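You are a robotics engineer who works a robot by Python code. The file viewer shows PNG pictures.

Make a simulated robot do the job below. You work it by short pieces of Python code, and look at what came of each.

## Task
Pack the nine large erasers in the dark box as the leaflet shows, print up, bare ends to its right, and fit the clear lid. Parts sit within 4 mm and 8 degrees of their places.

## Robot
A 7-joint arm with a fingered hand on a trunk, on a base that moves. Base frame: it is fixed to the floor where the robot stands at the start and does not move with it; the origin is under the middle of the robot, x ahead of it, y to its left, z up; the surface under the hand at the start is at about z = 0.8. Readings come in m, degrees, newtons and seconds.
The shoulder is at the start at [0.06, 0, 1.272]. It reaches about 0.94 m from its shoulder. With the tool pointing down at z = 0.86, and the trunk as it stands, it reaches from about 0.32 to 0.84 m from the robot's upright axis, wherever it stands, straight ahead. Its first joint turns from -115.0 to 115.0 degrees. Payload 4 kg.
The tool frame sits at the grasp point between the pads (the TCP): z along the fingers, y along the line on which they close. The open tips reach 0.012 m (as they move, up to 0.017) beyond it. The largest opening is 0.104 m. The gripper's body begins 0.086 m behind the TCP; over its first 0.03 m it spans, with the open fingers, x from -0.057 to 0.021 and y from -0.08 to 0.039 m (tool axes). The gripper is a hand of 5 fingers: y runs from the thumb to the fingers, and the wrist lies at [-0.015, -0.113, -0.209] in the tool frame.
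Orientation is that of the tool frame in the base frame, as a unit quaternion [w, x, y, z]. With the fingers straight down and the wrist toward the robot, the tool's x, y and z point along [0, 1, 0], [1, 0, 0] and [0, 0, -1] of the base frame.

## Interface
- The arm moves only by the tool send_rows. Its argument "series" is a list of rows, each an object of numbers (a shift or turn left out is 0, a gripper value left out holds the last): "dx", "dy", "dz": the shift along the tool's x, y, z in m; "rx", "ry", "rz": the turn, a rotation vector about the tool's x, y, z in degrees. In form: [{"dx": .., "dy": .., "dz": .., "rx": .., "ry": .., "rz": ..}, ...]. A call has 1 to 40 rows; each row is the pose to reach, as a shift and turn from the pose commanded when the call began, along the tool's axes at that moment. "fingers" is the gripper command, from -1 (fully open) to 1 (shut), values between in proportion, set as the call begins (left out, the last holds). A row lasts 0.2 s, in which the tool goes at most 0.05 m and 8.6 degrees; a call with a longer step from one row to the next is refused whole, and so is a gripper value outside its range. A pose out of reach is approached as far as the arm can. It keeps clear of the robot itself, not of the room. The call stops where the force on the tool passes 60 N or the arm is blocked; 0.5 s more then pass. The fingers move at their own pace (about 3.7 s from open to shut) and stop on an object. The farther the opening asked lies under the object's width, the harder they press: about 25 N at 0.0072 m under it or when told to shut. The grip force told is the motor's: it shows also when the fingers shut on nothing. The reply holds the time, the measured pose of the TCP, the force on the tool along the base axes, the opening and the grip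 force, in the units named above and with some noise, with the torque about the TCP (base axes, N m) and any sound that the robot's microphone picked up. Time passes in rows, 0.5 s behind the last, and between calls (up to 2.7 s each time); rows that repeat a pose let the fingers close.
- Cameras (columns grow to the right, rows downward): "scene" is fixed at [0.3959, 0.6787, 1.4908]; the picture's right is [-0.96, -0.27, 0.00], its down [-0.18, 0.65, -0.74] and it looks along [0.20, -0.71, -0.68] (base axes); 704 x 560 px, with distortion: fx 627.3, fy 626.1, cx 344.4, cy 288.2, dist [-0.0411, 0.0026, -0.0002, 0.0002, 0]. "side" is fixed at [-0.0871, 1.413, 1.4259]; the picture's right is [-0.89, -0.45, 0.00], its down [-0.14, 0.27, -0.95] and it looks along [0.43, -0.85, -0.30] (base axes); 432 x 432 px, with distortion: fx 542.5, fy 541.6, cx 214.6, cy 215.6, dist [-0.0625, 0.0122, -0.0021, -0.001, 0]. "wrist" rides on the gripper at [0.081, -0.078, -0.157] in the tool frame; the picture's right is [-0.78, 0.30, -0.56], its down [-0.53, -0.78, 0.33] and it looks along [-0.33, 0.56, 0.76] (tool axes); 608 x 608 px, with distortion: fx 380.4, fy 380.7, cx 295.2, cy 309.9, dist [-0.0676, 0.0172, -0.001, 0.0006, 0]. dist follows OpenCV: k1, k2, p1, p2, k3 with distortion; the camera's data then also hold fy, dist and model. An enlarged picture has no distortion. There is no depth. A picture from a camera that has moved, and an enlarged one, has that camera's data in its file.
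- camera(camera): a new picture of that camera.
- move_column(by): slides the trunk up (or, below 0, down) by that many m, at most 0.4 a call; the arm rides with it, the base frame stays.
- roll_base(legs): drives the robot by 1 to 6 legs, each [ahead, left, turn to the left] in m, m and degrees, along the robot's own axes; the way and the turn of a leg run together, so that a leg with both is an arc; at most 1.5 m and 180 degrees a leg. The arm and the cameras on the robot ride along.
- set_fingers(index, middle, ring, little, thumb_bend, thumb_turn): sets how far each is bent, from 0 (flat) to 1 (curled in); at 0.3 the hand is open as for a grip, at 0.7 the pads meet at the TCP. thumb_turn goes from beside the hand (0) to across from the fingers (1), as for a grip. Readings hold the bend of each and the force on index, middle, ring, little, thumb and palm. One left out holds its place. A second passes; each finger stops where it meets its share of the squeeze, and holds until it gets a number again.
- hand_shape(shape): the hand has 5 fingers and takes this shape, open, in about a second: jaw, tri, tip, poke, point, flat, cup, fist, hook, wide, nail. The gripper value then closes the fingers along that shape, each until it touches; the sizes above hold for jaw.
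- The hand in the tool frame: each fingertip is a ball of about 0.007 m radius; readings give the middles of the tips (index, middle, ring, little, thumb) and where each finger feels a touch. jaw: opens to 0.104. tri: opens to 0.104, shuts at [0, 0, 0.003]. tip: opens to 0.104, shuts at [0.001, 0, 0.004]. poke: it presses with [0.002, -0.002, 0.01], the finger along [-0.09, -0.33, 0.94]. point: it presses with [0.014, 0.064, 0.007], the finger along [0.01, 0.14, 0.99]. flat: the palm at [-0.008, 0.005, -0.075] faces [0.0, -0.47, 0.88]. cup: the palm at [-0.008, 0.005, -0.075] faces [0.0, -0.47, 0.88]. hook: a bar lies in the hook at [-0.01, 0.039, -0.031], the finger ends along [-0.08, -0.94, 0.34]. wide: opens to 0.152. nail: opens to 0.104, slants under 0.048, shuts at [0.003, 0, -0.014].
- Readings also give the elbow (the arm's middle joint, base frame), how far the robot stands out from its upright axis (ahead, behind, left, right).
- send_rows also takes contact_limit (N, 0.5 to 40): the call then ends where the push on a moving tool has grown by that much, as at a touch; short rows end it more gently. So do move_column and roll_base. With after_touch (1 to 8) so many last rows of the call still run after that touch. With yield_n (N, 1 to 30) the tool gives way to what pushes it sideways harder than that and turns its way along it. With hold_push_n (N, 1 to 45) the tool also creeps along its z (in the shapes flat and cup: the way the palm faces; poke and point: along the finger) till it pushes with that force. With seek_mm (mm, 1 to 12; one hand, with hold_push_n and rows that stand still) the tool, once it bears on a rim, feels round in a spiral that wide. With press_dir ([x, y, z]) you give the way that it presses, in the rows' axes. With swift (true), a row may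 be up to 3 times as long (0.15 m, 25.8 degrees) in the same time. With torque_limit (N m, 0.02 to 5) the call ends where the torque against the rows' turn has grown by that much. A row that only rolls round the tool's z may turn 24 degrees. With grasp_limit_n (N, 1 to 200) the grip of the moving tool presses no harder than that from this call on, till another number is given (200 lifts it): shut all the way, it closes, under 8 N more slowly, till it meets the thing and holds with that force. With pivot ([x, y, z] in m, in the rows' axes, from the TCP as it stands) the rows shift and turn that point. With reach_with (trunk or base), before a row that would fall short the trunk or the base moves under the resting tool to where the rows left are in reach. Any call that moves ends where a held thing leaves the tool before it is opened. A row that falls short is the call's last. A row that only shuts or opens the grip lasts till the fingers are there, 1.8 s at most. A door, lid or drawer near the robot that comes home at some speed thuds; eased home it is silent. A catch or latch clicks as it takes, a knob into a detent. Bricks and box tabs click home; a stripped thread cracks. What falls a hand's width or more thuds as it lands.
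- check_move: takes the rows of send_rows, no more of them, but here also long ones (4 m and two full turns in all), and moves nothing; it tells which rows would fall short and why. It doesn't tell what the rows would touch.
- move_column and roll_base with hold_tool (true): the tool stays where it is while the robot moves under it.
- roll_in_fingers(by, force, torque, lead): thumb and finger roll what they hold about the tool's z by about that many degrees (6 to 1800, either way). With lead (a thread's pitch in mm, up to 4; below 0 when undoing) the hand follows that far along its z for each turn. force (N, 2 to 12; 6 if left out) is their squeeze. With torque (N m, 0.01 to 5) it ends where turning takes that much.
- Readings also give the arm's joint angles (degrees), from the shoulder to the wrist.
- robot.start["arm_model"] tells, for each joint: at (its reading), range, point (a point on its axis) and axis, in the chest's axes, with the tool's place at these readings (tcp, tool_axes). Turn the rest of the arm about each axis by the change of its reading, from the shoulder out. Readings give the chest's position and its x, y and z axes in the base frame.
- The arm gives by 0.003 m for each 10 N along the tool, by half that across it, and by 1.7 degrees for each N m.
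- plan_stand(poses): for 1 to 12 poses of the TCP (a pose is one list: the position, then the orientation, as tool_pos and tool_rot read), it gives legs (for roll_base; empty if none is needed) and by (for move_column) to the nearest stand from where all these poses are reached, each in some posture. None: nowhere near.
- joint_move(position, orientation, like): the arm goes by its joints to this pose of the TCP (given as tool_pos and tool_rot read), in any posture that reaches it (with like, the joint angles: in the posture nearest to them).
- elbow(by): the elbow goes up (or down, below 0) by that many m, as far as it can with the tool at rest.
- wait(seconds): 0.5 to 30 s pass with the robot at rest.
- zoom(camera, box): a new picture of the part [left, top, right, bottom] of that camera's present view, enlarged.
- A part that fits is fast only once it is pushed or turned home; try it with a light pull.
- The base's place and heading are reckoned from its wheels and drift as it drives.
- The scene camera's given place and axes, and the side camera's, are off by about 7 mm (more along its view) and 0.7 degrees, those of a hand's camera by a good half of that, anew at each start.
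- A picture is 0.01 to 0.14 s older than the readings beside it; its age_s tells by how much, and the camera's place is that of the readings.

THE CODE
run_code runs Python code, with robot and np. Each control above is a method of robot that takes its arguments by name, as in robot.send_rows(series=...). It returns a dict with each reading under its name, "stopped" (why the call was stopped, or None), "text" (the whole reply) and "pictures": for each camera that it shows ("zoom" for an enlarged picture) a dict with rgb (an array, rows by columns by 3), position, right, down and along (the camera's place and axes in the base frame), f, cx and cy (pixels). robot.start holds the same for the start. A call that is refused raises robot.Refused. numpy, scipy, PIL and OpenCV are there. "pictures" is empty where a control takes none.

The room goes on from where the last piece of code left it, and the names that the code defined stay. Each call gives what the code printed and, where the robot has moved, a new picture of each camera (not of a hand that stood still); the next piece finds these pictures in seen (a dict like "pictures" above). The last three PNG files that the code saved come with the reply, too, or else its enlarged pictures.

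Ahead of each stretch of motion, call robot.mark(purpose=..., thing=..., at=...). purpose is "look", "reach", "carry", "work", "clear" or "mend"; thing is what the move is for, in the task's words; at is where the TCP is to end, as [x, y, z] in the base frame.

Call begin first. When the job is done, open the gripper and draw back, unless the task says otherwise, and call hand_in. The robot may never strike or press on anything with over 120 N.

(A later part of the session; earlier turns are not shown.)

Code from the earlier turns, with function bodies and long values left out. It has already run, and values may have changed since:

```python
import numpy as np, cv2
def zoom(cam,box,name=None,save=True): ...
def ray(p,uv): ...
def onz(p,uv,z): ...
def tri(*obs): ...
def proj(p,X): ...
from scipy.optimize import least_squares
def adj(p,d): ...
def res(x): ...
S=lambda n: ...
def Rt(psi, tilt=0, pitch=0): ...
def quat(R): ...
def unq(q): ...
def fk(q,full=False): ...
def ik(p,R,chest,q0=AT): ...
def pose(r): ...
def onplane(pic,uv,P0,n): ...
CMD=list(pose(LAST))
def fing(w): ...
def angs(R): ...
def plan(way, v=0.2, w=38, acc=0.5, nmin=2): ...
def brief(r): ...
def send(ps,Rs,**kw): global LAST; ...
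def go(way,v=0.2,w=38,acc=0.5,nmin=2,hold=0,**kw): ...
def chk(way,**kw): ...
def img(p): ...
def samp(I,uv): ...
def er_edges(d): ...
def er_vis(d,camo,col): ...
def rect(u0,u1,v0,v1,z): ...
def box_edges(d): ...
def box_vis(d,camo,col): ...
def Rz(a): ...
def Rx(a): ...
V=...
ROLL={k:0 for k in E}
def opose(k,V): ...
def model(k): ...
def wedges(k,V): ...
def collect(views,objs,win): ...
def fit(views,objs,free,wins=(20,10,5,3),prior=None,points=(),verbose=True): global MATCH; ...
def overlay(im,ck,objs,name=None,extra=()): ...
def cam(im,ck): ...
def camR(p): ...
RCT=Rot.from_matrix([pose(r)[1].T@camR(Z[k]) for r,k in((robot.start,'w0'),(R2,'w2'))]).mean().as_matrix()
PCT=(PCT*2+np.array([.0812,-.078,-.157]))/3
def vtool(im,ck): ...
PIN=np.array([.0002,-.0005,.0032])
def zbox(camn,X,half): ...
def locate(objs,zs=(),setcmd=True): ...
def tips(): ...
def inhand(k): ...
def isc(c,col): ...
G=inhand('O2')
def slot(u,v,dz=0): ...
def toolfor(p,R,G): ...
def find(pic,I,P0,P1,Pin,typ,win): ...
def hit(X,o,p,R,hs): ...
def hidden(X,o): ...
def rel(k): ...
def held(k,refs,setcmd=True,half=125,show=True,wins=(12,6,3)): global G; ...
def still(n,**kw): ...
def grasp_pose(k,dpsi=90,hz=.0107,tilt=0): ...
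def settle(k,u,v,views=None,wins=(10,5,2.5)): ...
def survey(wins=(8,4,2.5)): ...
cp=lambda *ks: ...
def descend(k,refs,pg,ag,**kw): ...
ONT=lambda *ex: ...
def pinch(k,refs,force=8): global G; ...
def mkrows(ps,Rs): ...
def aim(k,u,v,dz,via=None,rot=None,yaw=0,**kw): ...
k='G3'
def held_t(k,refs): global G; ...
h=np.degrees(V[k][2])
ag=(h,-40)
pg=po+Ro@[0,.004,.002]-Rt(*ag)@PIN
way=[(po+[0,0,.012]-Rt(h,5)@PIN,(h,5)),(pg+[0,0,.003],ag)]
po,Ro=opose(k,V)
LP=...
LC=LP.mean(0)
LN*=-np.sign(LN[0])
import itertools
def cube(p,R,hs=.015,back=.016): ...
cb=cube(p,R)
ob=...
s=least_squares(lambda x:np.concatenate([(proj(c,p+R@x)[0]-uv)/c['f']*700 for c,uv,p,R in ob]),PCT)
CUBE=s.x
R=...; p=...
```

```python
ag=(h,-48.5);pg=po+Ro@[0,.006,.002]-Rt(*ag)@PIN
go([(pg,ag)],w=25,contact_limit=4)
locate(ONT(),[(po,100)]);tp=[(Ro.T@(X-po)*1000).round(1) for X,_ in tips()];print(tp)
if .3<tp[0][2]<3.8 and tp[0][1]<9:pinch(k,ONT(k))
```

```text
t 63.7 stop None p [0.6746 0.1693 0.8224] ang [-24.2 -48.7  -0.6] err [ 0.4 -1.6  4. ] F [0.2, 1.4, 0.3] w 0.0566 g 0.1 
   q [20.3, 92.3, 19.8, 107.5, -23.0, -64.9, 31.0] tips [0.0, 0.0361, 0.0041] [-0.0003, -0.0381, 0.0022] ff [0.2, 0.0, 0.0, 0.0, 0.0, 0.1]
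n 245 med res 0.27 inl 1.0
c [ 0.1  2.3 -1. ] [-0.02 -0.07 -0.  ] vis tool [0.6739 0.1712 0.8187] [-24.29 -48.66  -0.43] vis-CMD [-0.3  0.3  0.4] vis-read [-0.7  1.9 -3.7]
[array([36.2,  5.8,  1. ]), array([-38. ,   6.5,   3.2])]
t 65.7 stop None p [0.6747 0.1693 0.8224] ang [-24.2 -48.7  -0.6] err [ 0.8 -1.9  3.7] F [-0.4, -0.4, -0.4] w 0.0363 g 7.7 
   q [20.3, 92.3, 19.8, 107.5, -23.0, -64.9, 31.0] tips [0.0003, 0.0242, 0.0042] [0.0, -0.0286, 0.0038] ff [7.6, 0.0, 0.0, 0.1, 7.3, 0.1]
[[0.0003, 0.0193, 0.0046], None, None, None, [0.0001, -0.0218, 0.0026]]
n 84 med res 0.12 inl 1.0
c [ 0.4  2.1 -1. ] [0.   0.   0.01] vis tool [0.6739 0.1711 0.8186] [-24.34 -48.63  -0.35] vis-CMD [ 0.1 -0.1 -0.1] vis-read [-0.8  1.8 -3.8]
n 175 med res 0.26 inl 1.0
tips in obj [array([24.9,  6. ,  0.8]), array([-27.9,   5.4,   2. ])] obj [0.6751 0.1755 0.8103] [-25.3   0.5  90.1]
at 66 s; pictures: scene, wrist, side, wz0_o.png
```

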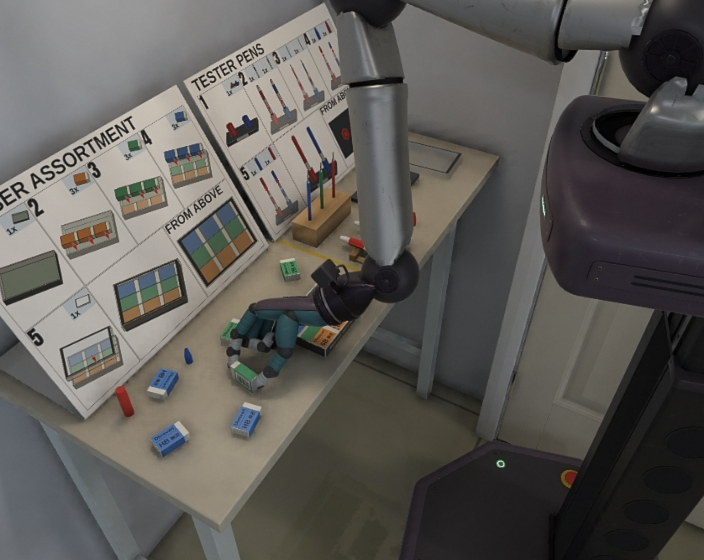

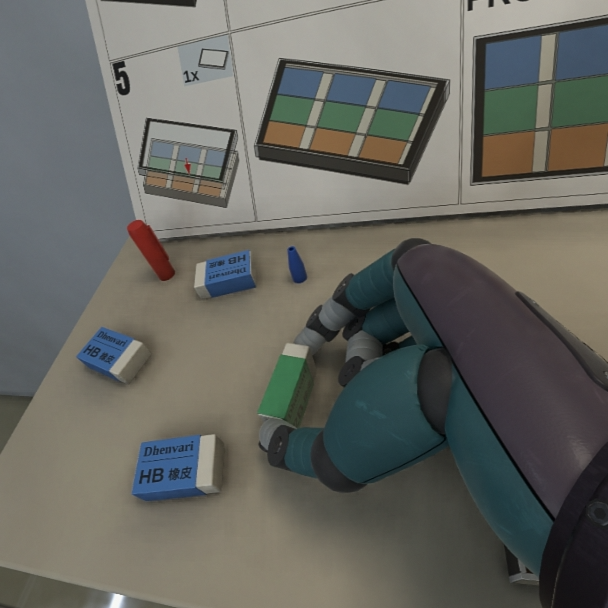

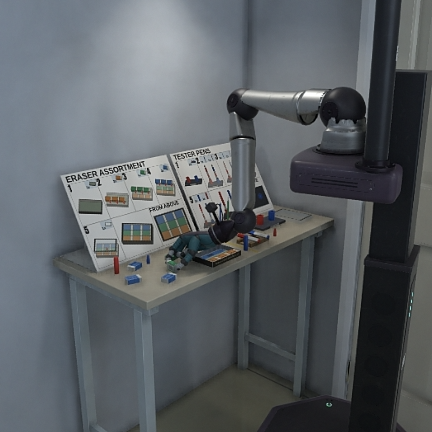

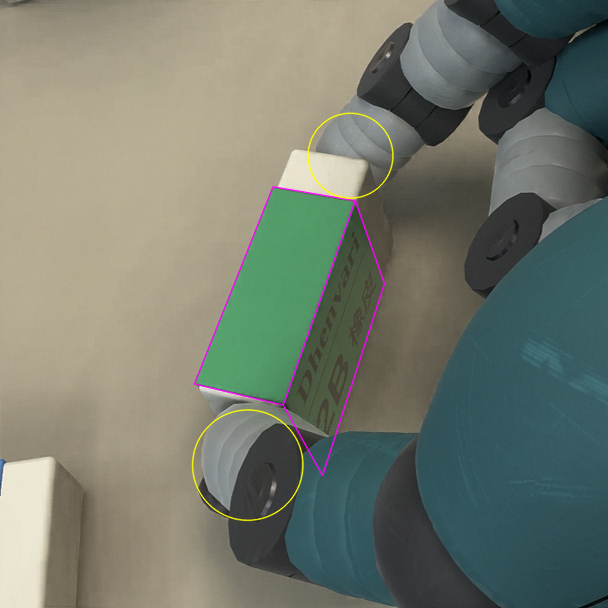

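```python
def clear(way):
    ps,Rs=plan(way);d=np.array([[(p+R@CUBE-LC)@LN-.02,(p+R@[-.015,-.113,-.209]-LC)@LN-.055,(p+R@CUBE)[2]-.02-V['zt'][0]] for p,R in zip(ps,Rs)]);print('cam-leaflet, wrist-leaflet, cam-table',d.min(0).round(3))
pq,aq=toolfor(*slot(0,.001,.022),G);print(pq,aq)
way=[(CMD[0]+[0,0,.055],(-28,-42)),(np.r_[.63,.09,.885],(-75,0)),(pq+[0,0,.028],(aq[0],aq[1]-2)),(pq,aq)]
chk(way);clear(way)
robot.mark(purpose='carry',thing='green eraser',at=list(map(float,pq-[0,0,.022])))
go(way)
REF=['box','G2','O1','O2','O3'];STRIPES='B'
held(k,REF)
```

```text
[0.6126 0.0237 0.8331] [-103.3136   41.4997    0.9336]
19 every row is in reach
fingertips at the last pose, as now bent (base frame): [[0.604, 0.002, 0.832], [0.644, 0.02, 0.883], [0.638, 0.024, 0.899], [0.633, 0.026, 0.911], [0.617, 0.052, 0.834]]
cam-leaflet, wrist-leaflet, cam-table [0.023 0.079 0.09 ]
t 70.0 stop None p [0.612  0.0256 0.8363] ang [-103.3   41.6    1. ] err [-0.6  1.9  3.2] F [-0.6, 0.1, -0.1] w 0.0361 g 8.0 
   q [15.6, 91.9, 38.6, 66.4, 119.6, -95.6, -51.9] tips [0.0003, 0.0242, 0.0042] [-0.0007, -0.0272, 0.0033] ff [7.5, 0.0, 0.0, 0.1, 7.4, 0.0]
box moved [-0.01  0.01 -0.  ]
n 533 med res 0.35 inl 0.99
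c [ 0.5 -0.7 -5.4] [-0.07  0.    0.08] vis tool [0.6109 0.0244 0.8335] [-103.29   41.64    0.89] vis-CMD [-1.7  0.7  0.4] vis-read [-1.1 -1.2 -2.8]
n 137 med res 0.3 inl 0.99
[('wz0', 84), ('sz', 53)]
tips in obj [array([24.8,  6.6,  0.8]), array([-26.6,   5.7,   2.4])] obj [0.6025 0.0272 0.8293] [-104.7    0.4   -0.3]
in box frame [array([-0.13, -1.35, 22.61]), array([-0.08,  0.41, -0.27])]
at 70 s; pictures: scene, wrist, side, wz0_o.png, sz_o.png
```

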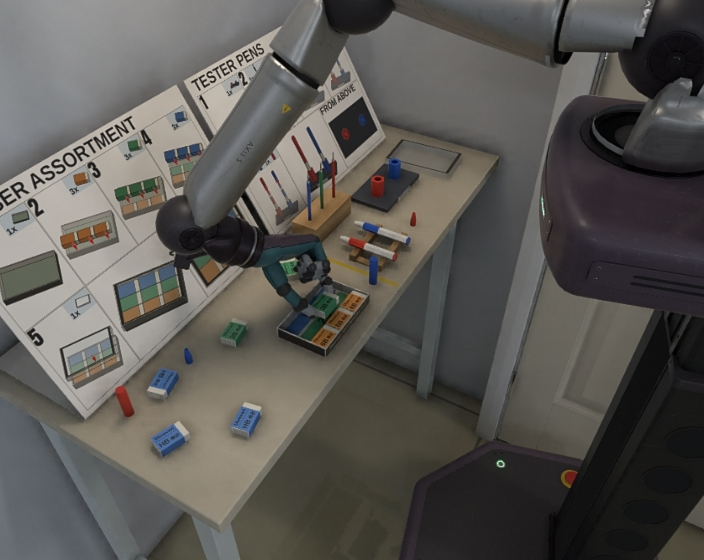

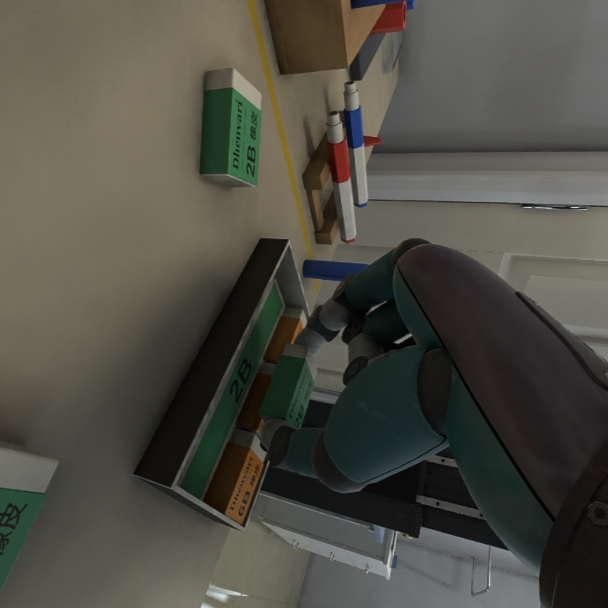

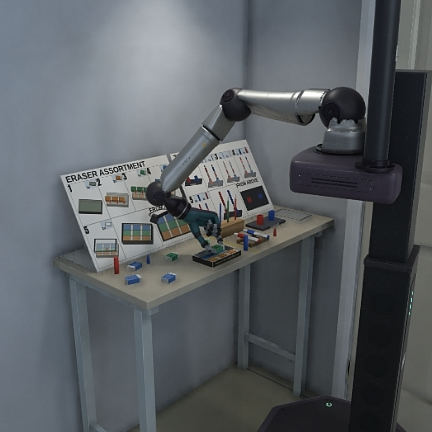

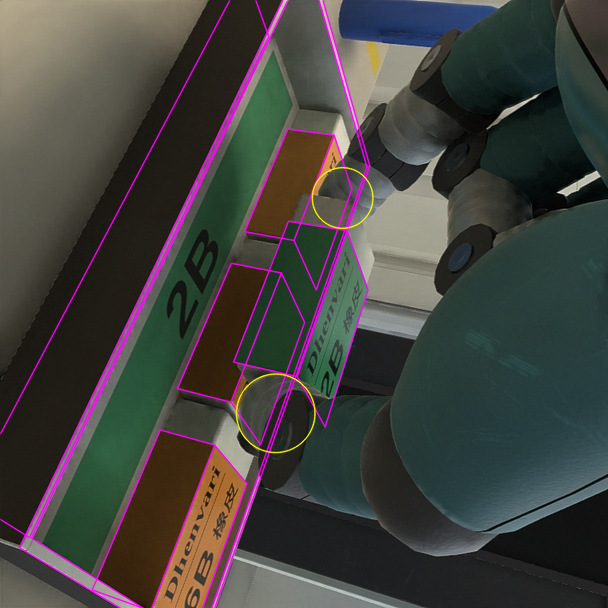

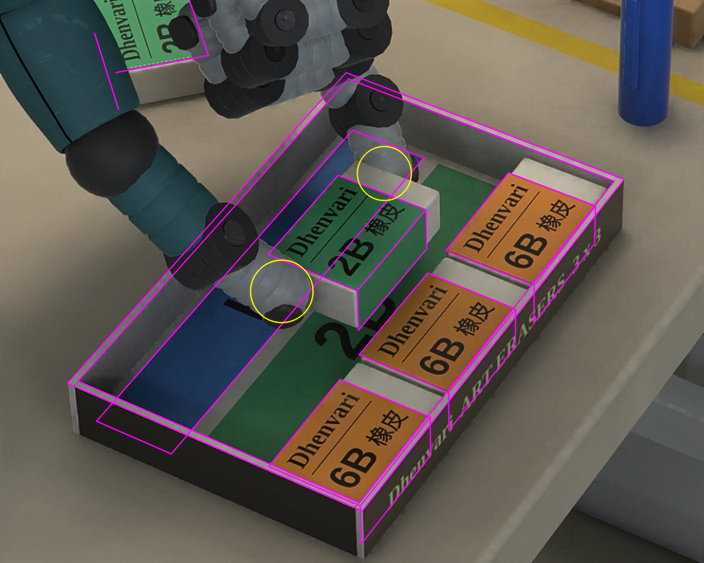

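```python
aim(k,0,0.0,1.6,via=(0,1.0,17),contact_limit=3)
a,b=rel(k)
if a[1]>-0.5 or abs(a[0])>.4:aim(k,0,-1.0,1.0,contact_limit=3)
```

```text
t 72.1 stop None p [0.6146 0.0245 0.8159] ang [-103.2   41.4    1. ] err [2.5 0.6 3.4] F [-0.5, -0.5, -0.8] w 0.0361 g 8.4 
   q [14.7, 94.8, 37.9, 62.8, 118.8, -95.0, -53.0] tips [0.0003, 0.0242, 0.0042] [-0.0007, -0.0272, 0.0033] ff [7.6, 0.1, 0.1, 0.0, 7.5, 0.1]
box moved [-0.01 -0.   -0.01]
n 492 med res 0.5 inl 0.95
c [ 0.2 -0.6 -4. ] [-0.03  0.16  0.09] vis tool [0.6139 0.0228 0.8127] [-103.42   41.49    0.86] vis-CMD [ 1.7 -1.1  0.2] vis-read [-0.7 -1.7 -3.2]
n 106 med res 0.11 inl 0.97
[('wz0', 50), ('sz', 56)]
tips in obj [array([24.8,  6.6,  0.8]), array([-26.6,   5.9,   2.4])] obj [0.6054 0.0257 0.8084] [-104.5    0.3    0. ]
in box frame [array([0.59, 1.87, 1.74]), array([0.1 , 0.31, 0.02])]
t 73.0 stop None p [0.6129 0.0244 0.8149] ang [-103.4   41.4    1. ] err [1.7 0.3 3. ] F [-0.5, -0.2, -0.2] w 0.0361 g 7.5 
   q [14.7, 94.8, 37.9, 63.2, 118.8, -94.8, -52.6] tips [0.0003, 0.0242, 0.0042] [-0.0007, -0.0272, 0.0033] ff [7.5, 0.1, 0.0, 0.1, 7.5, 0.0]
box moved [-0.  0. -0.]
n 481 med res 0.48 inl 0.95
c [ 0.6 -1.5 -3.9] [-0.08  0.08  0.09] vis tool [0.6118 0.024  0.8116] [-103.42   41.51    0.85] vis-CMD [ 0.5 -0.1 -0.3] vis-read [-1.1 -0.4 -3.3]
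n 104 med res 0.11 inl 0.97
[('wz0', 50), ('sz', 54)]
tips in obj [array([24.8,  6.5,  0.8]), array([-26.6,   5.9,   2.4])] obj [0.6033 0.0268 0.8073] [-104.5    0.3   -0. ]
in box frame [array([ 0.04, -0.42,  0.68]), array([ 0.15,  0.33, -0.03])]
at 73 s; pictures: scene, wrist, side, wz0_o.png, sz_o.png
```

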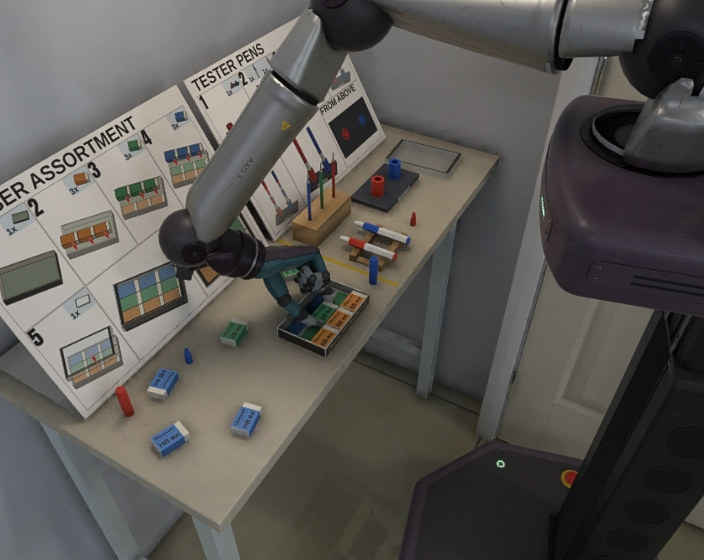

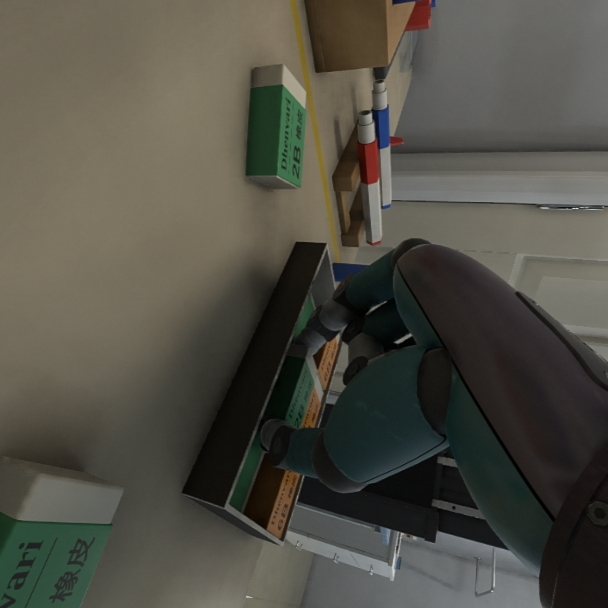

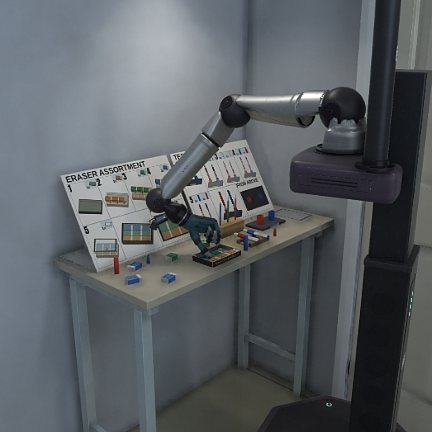

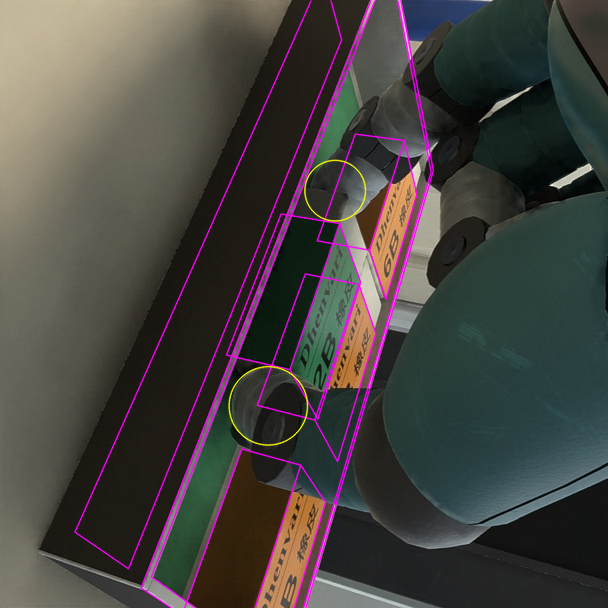

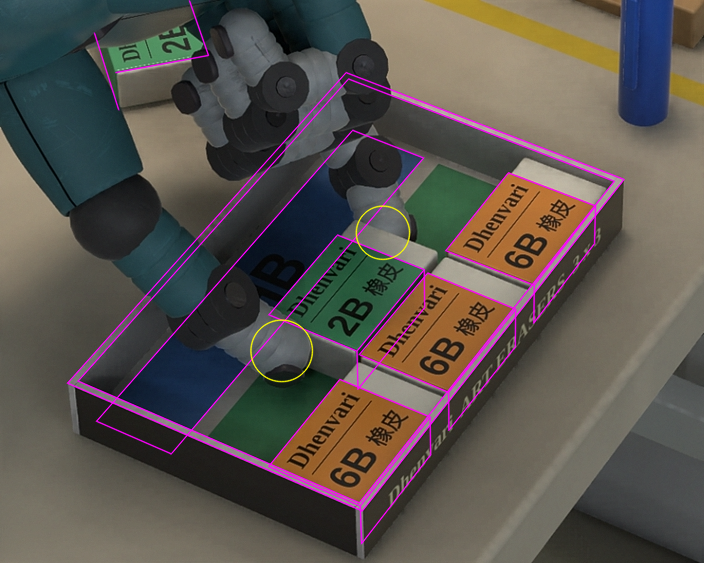

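```python
robot.mark(purpose='clear',thing='green eraser',at=list(map(float,CMD[0]+[0,0,.05])))
still(2,fingers=fing(.049))
k='G1';pg,ag=grasp_pose(k,hz=.0113)
way=[(CMD[0]+[0,0,.06],(-103,39)),(pg+[0,0,.075],(-25,5)),(pg+[0,0,.02],ag)];chk(way);clear(way)
robot.mark(purpose='reach',thing='green eraser',at=list(map(float,pg)))
go(way)
locate(['box']+ONT(),[(opose(k,V)[0],90)])
def pick(k,pg,ag,refs,lo=.0020,hi=.0047,**kw):
    descend(k,refs,pg,ag,**kw);po,Ro=opose(k,V);zi=(tips()[0][0]-po)[2]
    if not lo<zi<hi:
        go([(pg,angs(CMD[1]))],v=.02);locate(refs,[(po,90)]);zi=(tips()[0][0]-po)[2]
    print('zi',zi)
    if lo<zi<hi:pinch(k,[j for j in refs if j!=k]);return True
pick(k,pg,ag,['box']+ONT(),fingers=fing(.036))
```

```text
t 74.5 stop None p [0.6128 0.0245 0.815 ] ang [-103.4   41.4    1. ] err [1.  0.5 3.4] F [0.9, 0.1, 0.2] w 0.0496 g 0.1 
   q [14.7, 94.8, 37.9, 63.2, 118.8, -94.8, -52.6] tips [0.0002, 0.0322, 0.0041] [-0.0003, -0.0323, 0.0025] ff [0.1, 0.0, 0.0, 0.0, 0.0, 0.0]
17 every row is in reach
fingertips at the last pose, as now bent (base frame): [[0.756, 0.093, 0.83], [0.719, 0.087, 0.882], [0.715, 0.071, 0.89], [0.713, 0.06, 0.896], [0.691, 0.098, 0.831]]
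cam-leaflet, wrist-leaflet, cam-table [0.021 0.078 0.082]
t 78.3 stop None p [0.7233 0.0935 0.8356] ang [-4.6  0.1  0.4] err [-1.4 -1.8  3.7] F [-0.2, -0.9, 0.1] w 0.0496 g 0.0 
   q [20.1, 77.3, 30.4, 103.5, 29.1, -41.4, -47.4] tips [0.0002, 0.0322, 0.0041] [-0.0003, -0.0323, 0.0025] ff [0.0, 0.1, 0.0, 0.0, 0.0, 0.0]
n 327 med res 0.17 inl 0.98
c [ 1.5  3.  -2.7] [-0.02  0.03 -0.01] vis tool [0.7234 0.0947 0.8323] [-4.71  0.2   0.37] vis-CMD [-1.2 -0.6  0.4] vis-read [ 0.1  1.2 -3.3]
t 79.5 stop None p [0.7252 0.0947 0.8142] ang [-4.6 -0.2 -0.3] err [ 0.5 -0.6  2.3] F [-0.8, -0.4, 0.3] w 0.0366 g 0.1 
   q [20.2, 81.1, 29.9, 101.1, 25.5, -42.3, -45.8] tips [0.0001, 0.0238, 0.0038] [-0.0004, -0.0248, 0.0033] ff [0.0, 0.0, 0.0, 0.1, 0.0, 0.1]
n 308 med res 0.16 inl 0.98
c [ 0.6  2.3 -3.1] [-0.    0.03  0.02] vis tool [0.7252 0.0944 0.8107] [-4.67 -0.13 -0.26] vis-CMD [ 0.6 -0.9 -1.1] vis-read [ 0.  -0.3 -3.5]
tips in obj [array([ 1. , 25. ,  2.8]), array([  1.4, -23.6,   3.1])]
zi 0.0027922007587726227
t 81.4 stop None p [0.725  0.0948 0.8142] ang [-4.8 -0.2 -0.5] err [-0.2  0.4  3.5] F [0.1, -0.1, -0.3] w 0.0244 g 8.4 
   q [20.2, 81.1, 29.9, 101.1, 25.4, -42.4, -45.7] tips [0.0011, 0.0178, 0.0028] [-0.0007, -0.0195, 0.0009] ff [6.6, 0.1, 0.0, 0.0, 6.7, 0.1]
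[[0.0003, 0.0124, 0.0021], None, None, None, [-0.0005, -0.0144, 0.0023]]
n 143 med res 0.13 inl 0.99
c [ 0.4  2.2 -3.1] [0.01 0.   0.03] vis tool [0.7249 0.0944 0.8106] [-4.69 -0.15 -0.3 ] vis-CMD [-0.3  0.  -0.1] vis-read [-0.1 -0.4 -3.6]
n 170 med res 0.14 inl 0.95
tips in obj [array([-0.1, 18.4,  3.3]), array([  1.5, -18.9,   5.4])] obj [0.7244 0.0953 0.8044] [-94.4  -0.2   0.5]
at 81 s; pictures: scene, wrist, side, sz_o.png, wz0_o.png
```

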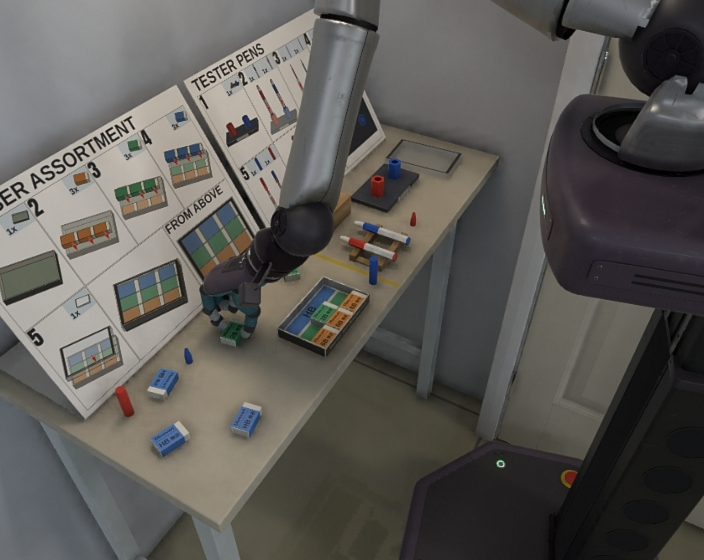

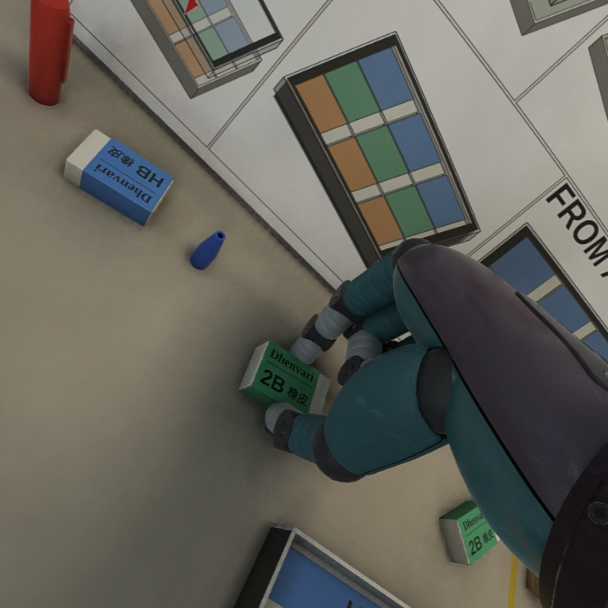

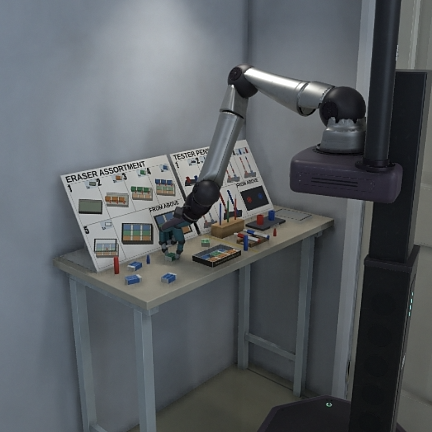

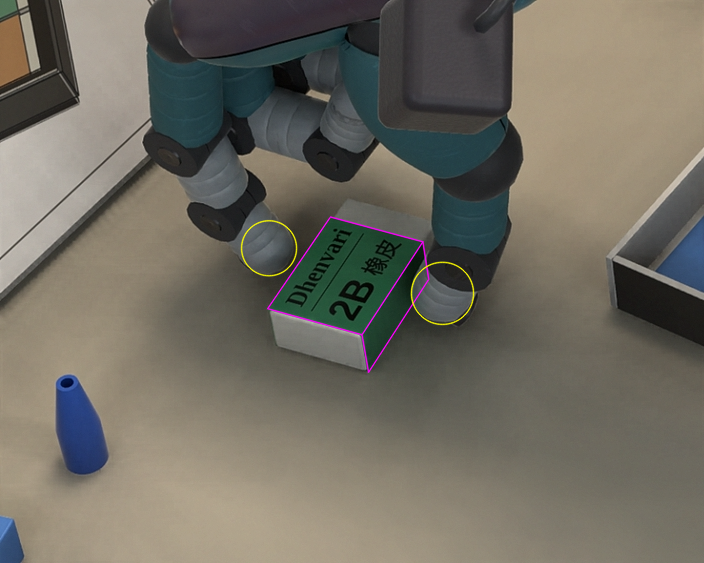

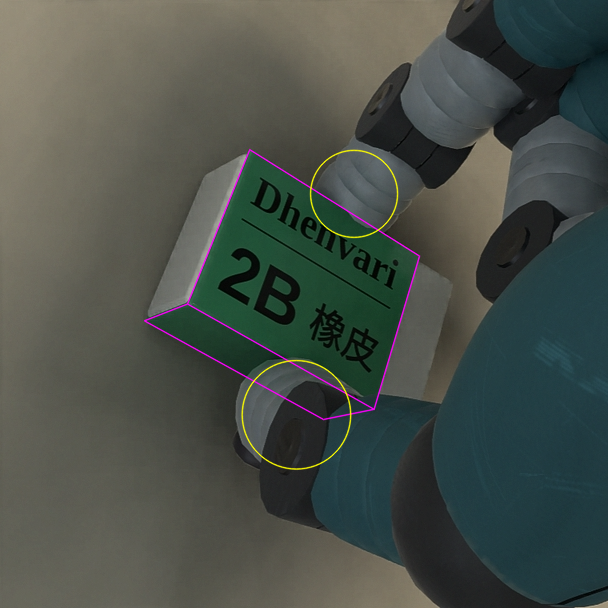

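```python
settle('G3',0,-.0005,wins=(5,2.5))
def carry(k,u,v,thing,dz=.021,lift=.055,mid=None):
    pq,aq=toolfor(*slot(u/1000,v/1000,dz),G);print(pq,aq)
    robot.mark(purpose='carry',thing=thing,at=list(map(float,pq-[0,0,dz-.011])))
    go([(CMD[0]+[0,0,lift],angs(CMD[1]))]+(mid or [])+[(pq+[0,0,.03],aq),(pq,aq)],v=.22)
    held(k,REF)
REF=['box','G2','O1','O2','O3','G3','B1']
carry(k,-43.1,.2,'green eraser')
```

```text
box moved [ 0.   -0.02  0.01]
n 152 med res 0.12 inl 1.0
G3 [ 0.02 -0.84] 0.51 [42]
O1 [-43.5  -27.57] 0.19 [29]
O2 [ -0.09 -27.57] -0.12 [41]
O3 [ 43.34 -27.3 ] 0.61 [40]
[0.6152 0.0673 0.8339] [-14.9235  -0.3215   0.2459]
t 83.5 stop None p [0.6151 0.0705 0.8359] ang [-14.8  -0.3   0.5] err [-0.1  3.2  2. ] F [0.3, 0.8, 0.0] w 0.0244 g 8.2 
   q [25.8, 79.8, 30.2, 120.8, 23.4, -60.5, -34.3] tips [0.0003, 0.017, 0.0034] [-0.0007, -0.0195, 0.0009] ff [6.7, 0.0, 0.0, 0.0, 6.6, 0.0]
box moved [-0.01  0.04  0.01]
n 511 med res 0.19 inl 0.99
c [-0.4  2.  -2.9] [-0.   -0.05  0.1 ] vis tool [0.6139 0.0699 0.833 ] [-14.8   -0.23   0.46] vis-CMD [-1.3  2.6 -0.9] vis-read [-1.2 -0.6 -2.9]
n 122 med res 0.21 inl 0.96
[('wz0', 68), ('sz', 54)]
tips in obj [array([ 0.6, 17.7,  2.7]), array([  1.7, -18.8,   5.3])] obj [0.6134 0.071  0.8268] [-105.    -0.1   -0.3]
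in box frame [array([-45.24,  -1.82,  20.15]), array([-0.37, -0.1 , -0.32])]
at 84 s; pictures: scene, wrist, side, sb_o.png, wz0_o.png, sz_o.png
```

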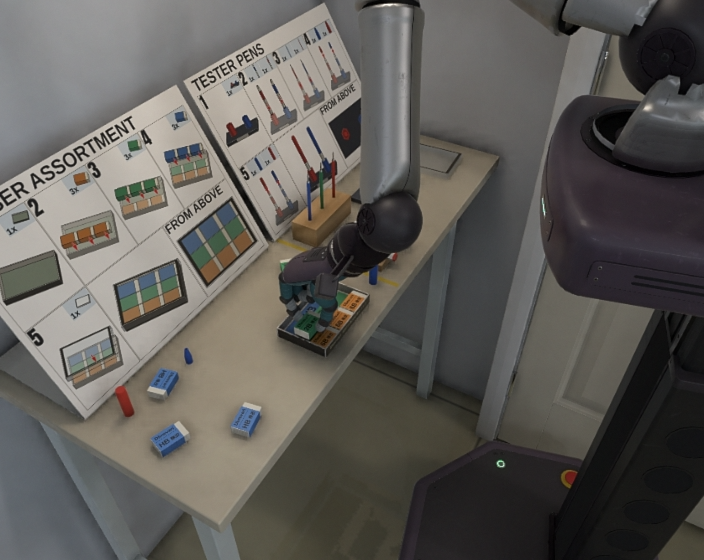

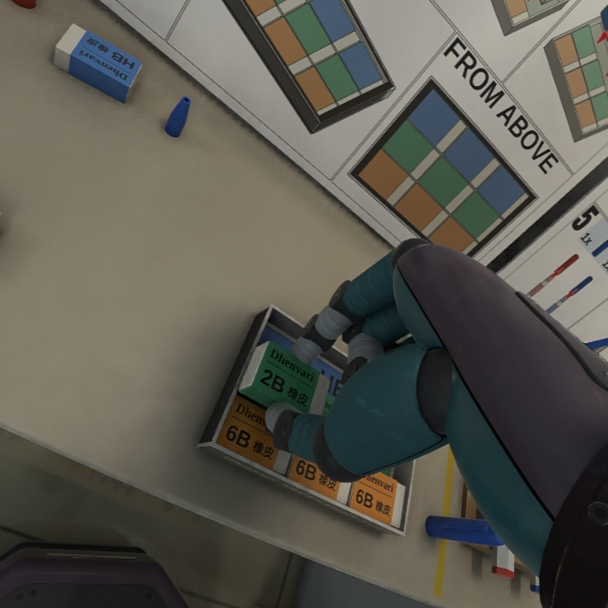

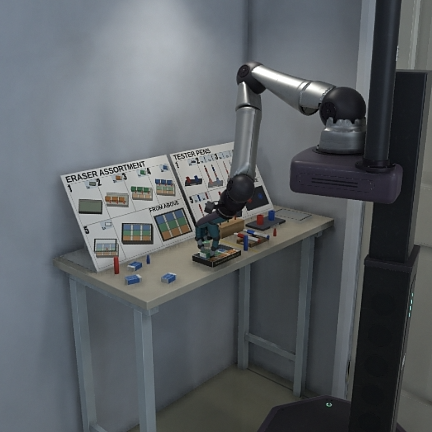

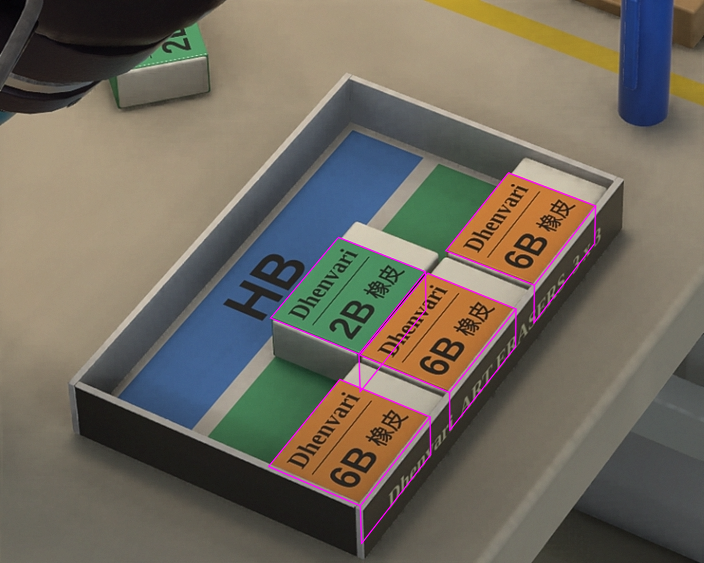

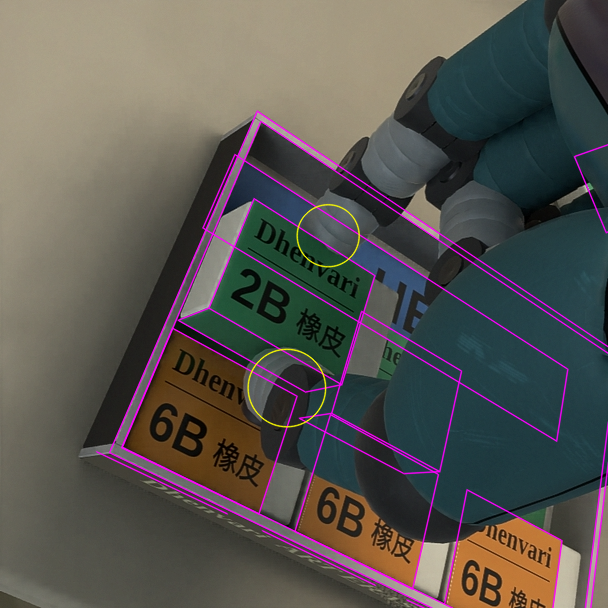

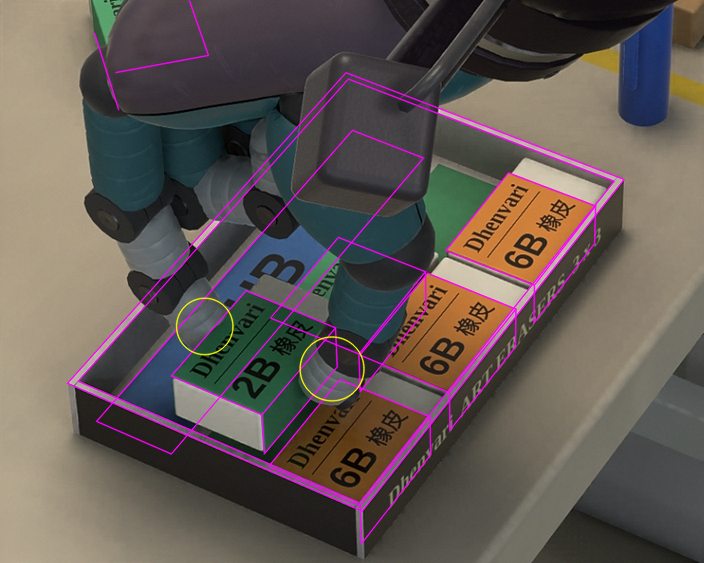

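```python
print(G[0])
aim(k,-43.1,-.2,16.8)
a,b=rel(k)
if abs(a[0]+43.1)<.9:aim(k,-43.2,-.8,12.6,contact_limit=2.5)
```

```text
[ 0.0009 -0.0007  0.0062]
t 84.3 stop None p [0.6154 0.0651 0.8339] ang [-14.8  -0.3   0.5] err [ 0.5 -2.3  4.3] F [0.0, 0.0, -0.8] w 0.0244 g 7.8 
   q [26.1, 80.0, 29.8, 120.5, 22.9, -60.1, -34.3] tips [0.0003, 0.017, 0.0034] [-0.0007, -0.0195, 0.0009] ff [6.8, 0.1, 0.1, 0.0, 6.8, 0.0]
box moved [ 0.01 -0.01  0.  ]
n 504 med res 0.23 inl 0.99
c [-0.1  2.  -3. ] [-0.08 -0.01  0.1 ] vis tool [0.6146 0.0664 0.831 ] [-14.8   -0.23   0.59] vis-CMD [-0.3 -1.1  1.3] vis-read [-0.8  1.3 -2.9]
n 120 med res 0.21 inl 0.96
[('wz0', 69), ('sz', 51)]
tips in obj [array([ 0.5, 17.6,  2.8]), array([  1.6, -18.8,   5.4])] obj [0.6142 0.0674 0.8247] [-105.    -0.1   -0.3]
in box frame [array([-41.93,  -0.16,  18.02]), array([-0.36, -0.13, -0.35])]
at 84 s; pictures: scene, wrist, side, wz0_o.png, sz_o.png
```

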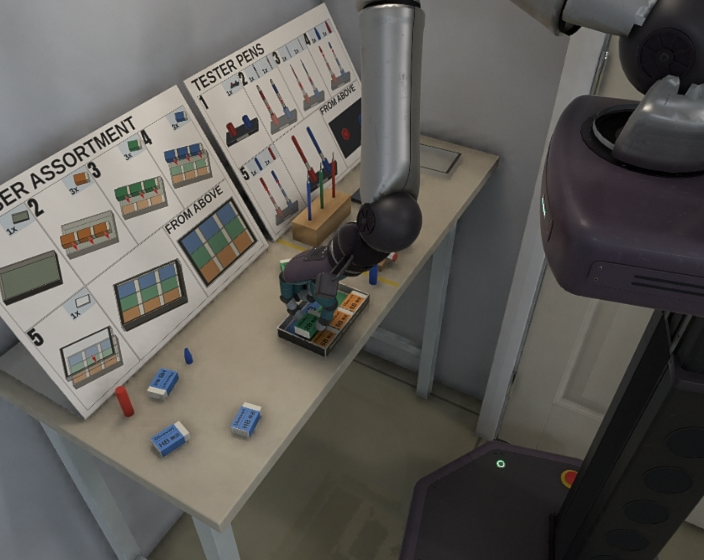

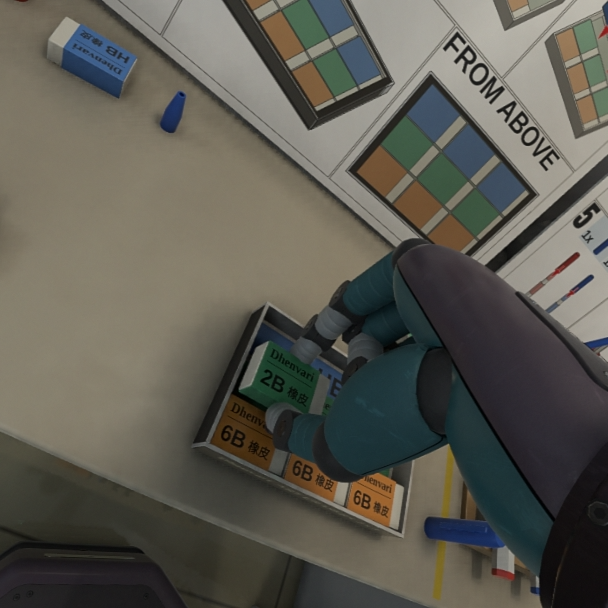

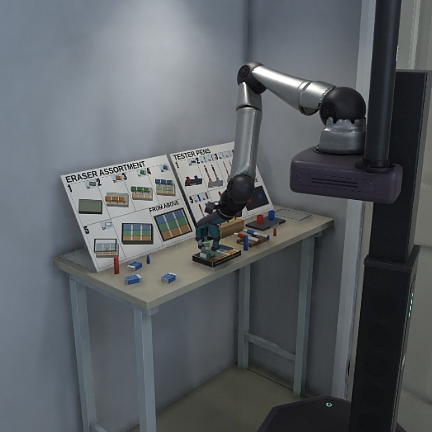

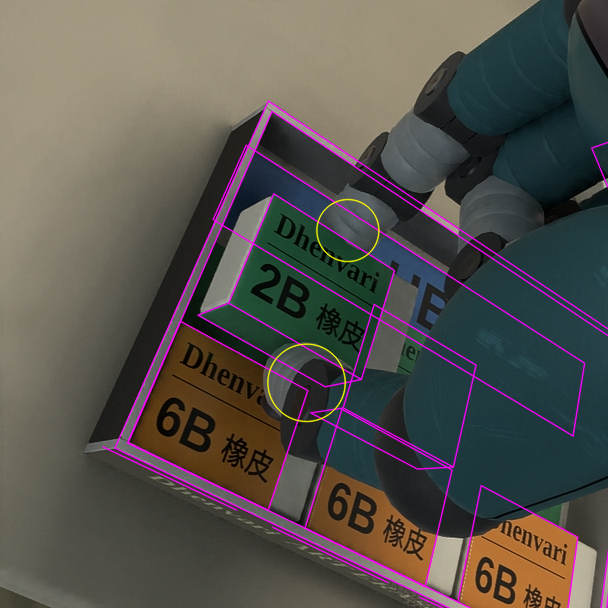

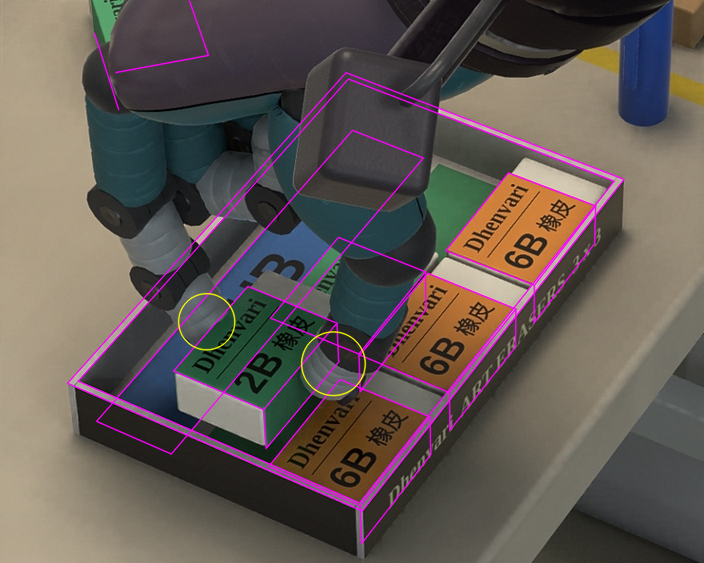

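```python
aim(k,-42.9,-.7,13.0,via=(-42.9,-.5,16),contact_limit=2.5)
```

```text
t 85.6 stop None p [0.6153 0.0667 0.8291] ang [-14.8  -0.3   0.5] err [ 0.9 -0.7  3.2] F [0.1, -0.3, 0.5] w 0.0229 g 8.3 
   q [25.8, 80.8, 29.6, 119.7, 22.6, -60.1, -34.2] tips [-0.0003, 0.0179, 0.004] [0.0011, -0.0187, 0.0035] ff [6.2, 0.0, 0.0, 0.0, 6.3, 0.0]
box moved [-0.    0.02  0.  ]
n 504 med res 0.19 inl 0.99
c [ 0.6  2.6 -2.6] [-0.09  0.01  0.06] vis tool [0.6157 0.0672 0.8257] [-14.78  -0.24   0.54] vis-CMD [ 1.3 -0.2 -0.2] vis-read [ 0.4  0.5 -3.4]
n 139 med res 0.24 inl 0.96
[('wz0', 76), ('sz', 63)]
tips in obj [array([ 1. , 18.4,  2.2]), array([  0.1, -18.2,   2.8])] obj [0.6154 0.0683 0.8195] [-105.6   -0.1   -0.4]
in box frame [array([-43.13,   0.8 ,  12.79]), array([-1.  , -0.08, -0.43])]
at 86 s; pictures: scene, wrist, side, wz0_o.png, sz_o.png
```

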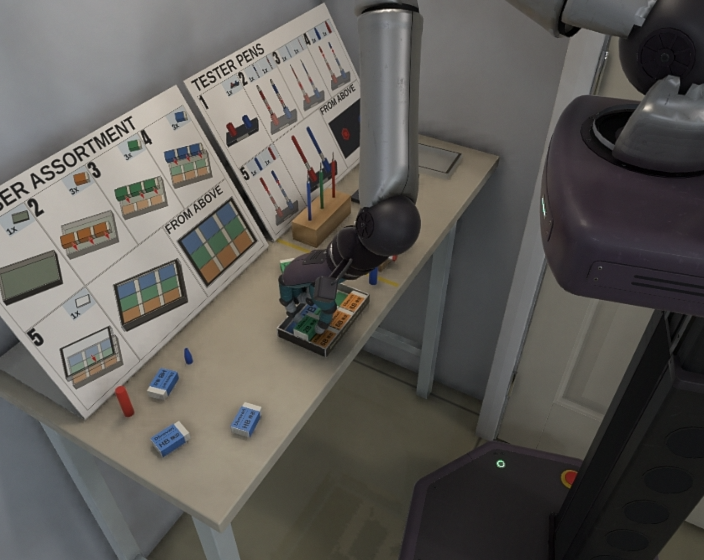

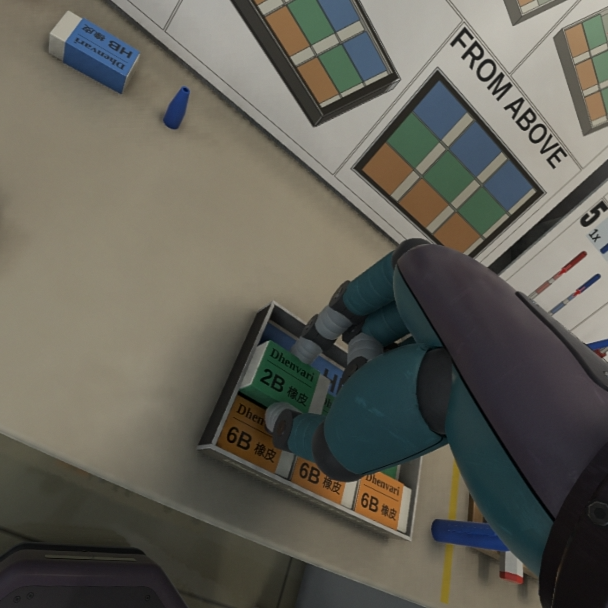

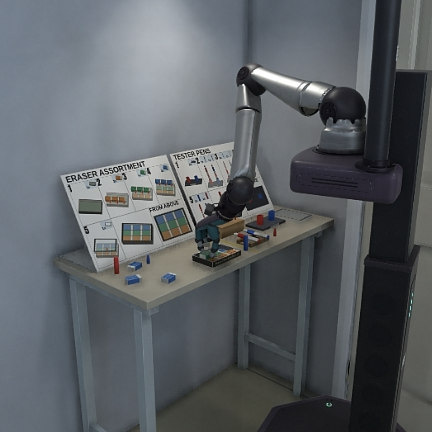

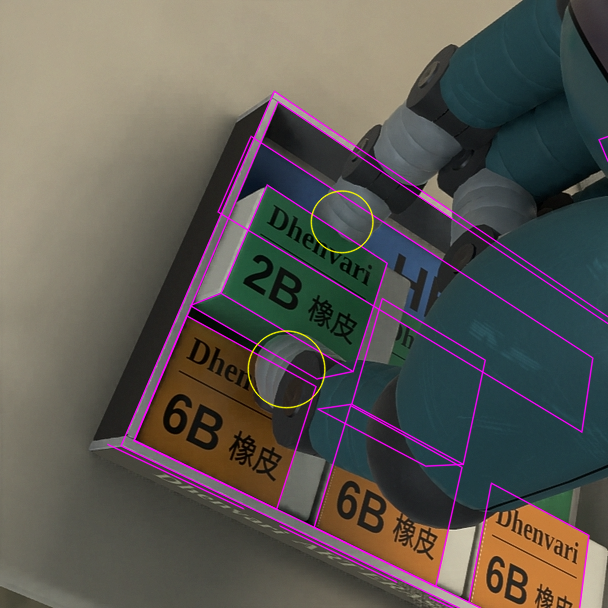

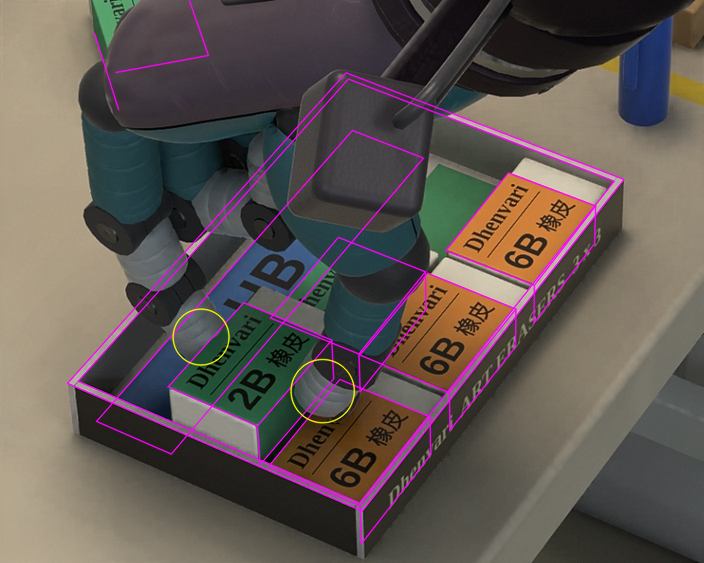

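```python
aim(k,-43.2,-.9,13.0,contact_limit=2.5)
```

```text
t 86.9 stop None p [0.6155 0.0672 0.8301] ang [-13.8  -0.7  -0.1] err [ 1.5 -0.5  4.2] F [-0.5, -1.1, -0.1] w 0.0236 g 8.2 
   q [26.2, 81.0, 29.2, 120.3, 20.6, -60.6, -33.6] tips [-0.0003, 0.0179, 0.004] [0.0012, -0.0197, 0.002] ff [6.2, 0.1, 0.0, 0.0, 6.2, 0.0]
box moved [0.08 0.45 0.03]
n 494 med res 0.19 inl 0.98
c [ 0.9  2.4 -2. ] [-0.05  0.11  0.06] vis tool [0.6142 0.068  0.827 ] [-13.83  -0.63   0.02] vis-CMD [0.2 0.3 1.1] vis-read [-1.3  0.8 -3.1]
n 133 med res 0.21 inl 0.96
[('wz0', 74), ('sz', 59)]
tips in obj [array([ 0.8, 17.7,  3.3]), array([  0.2, -20. ,   4.7])] obj [0.6146 0.0689 0.82  ] [-105.2    0.3   -1. ]
in box frame [array([-43.06,  -0.04,  13.35]), array([-0.67,  0.27, -0.96])]
at 87 s; pictures: scene, wrist, side, wz0_o.png, sz_o.png
```

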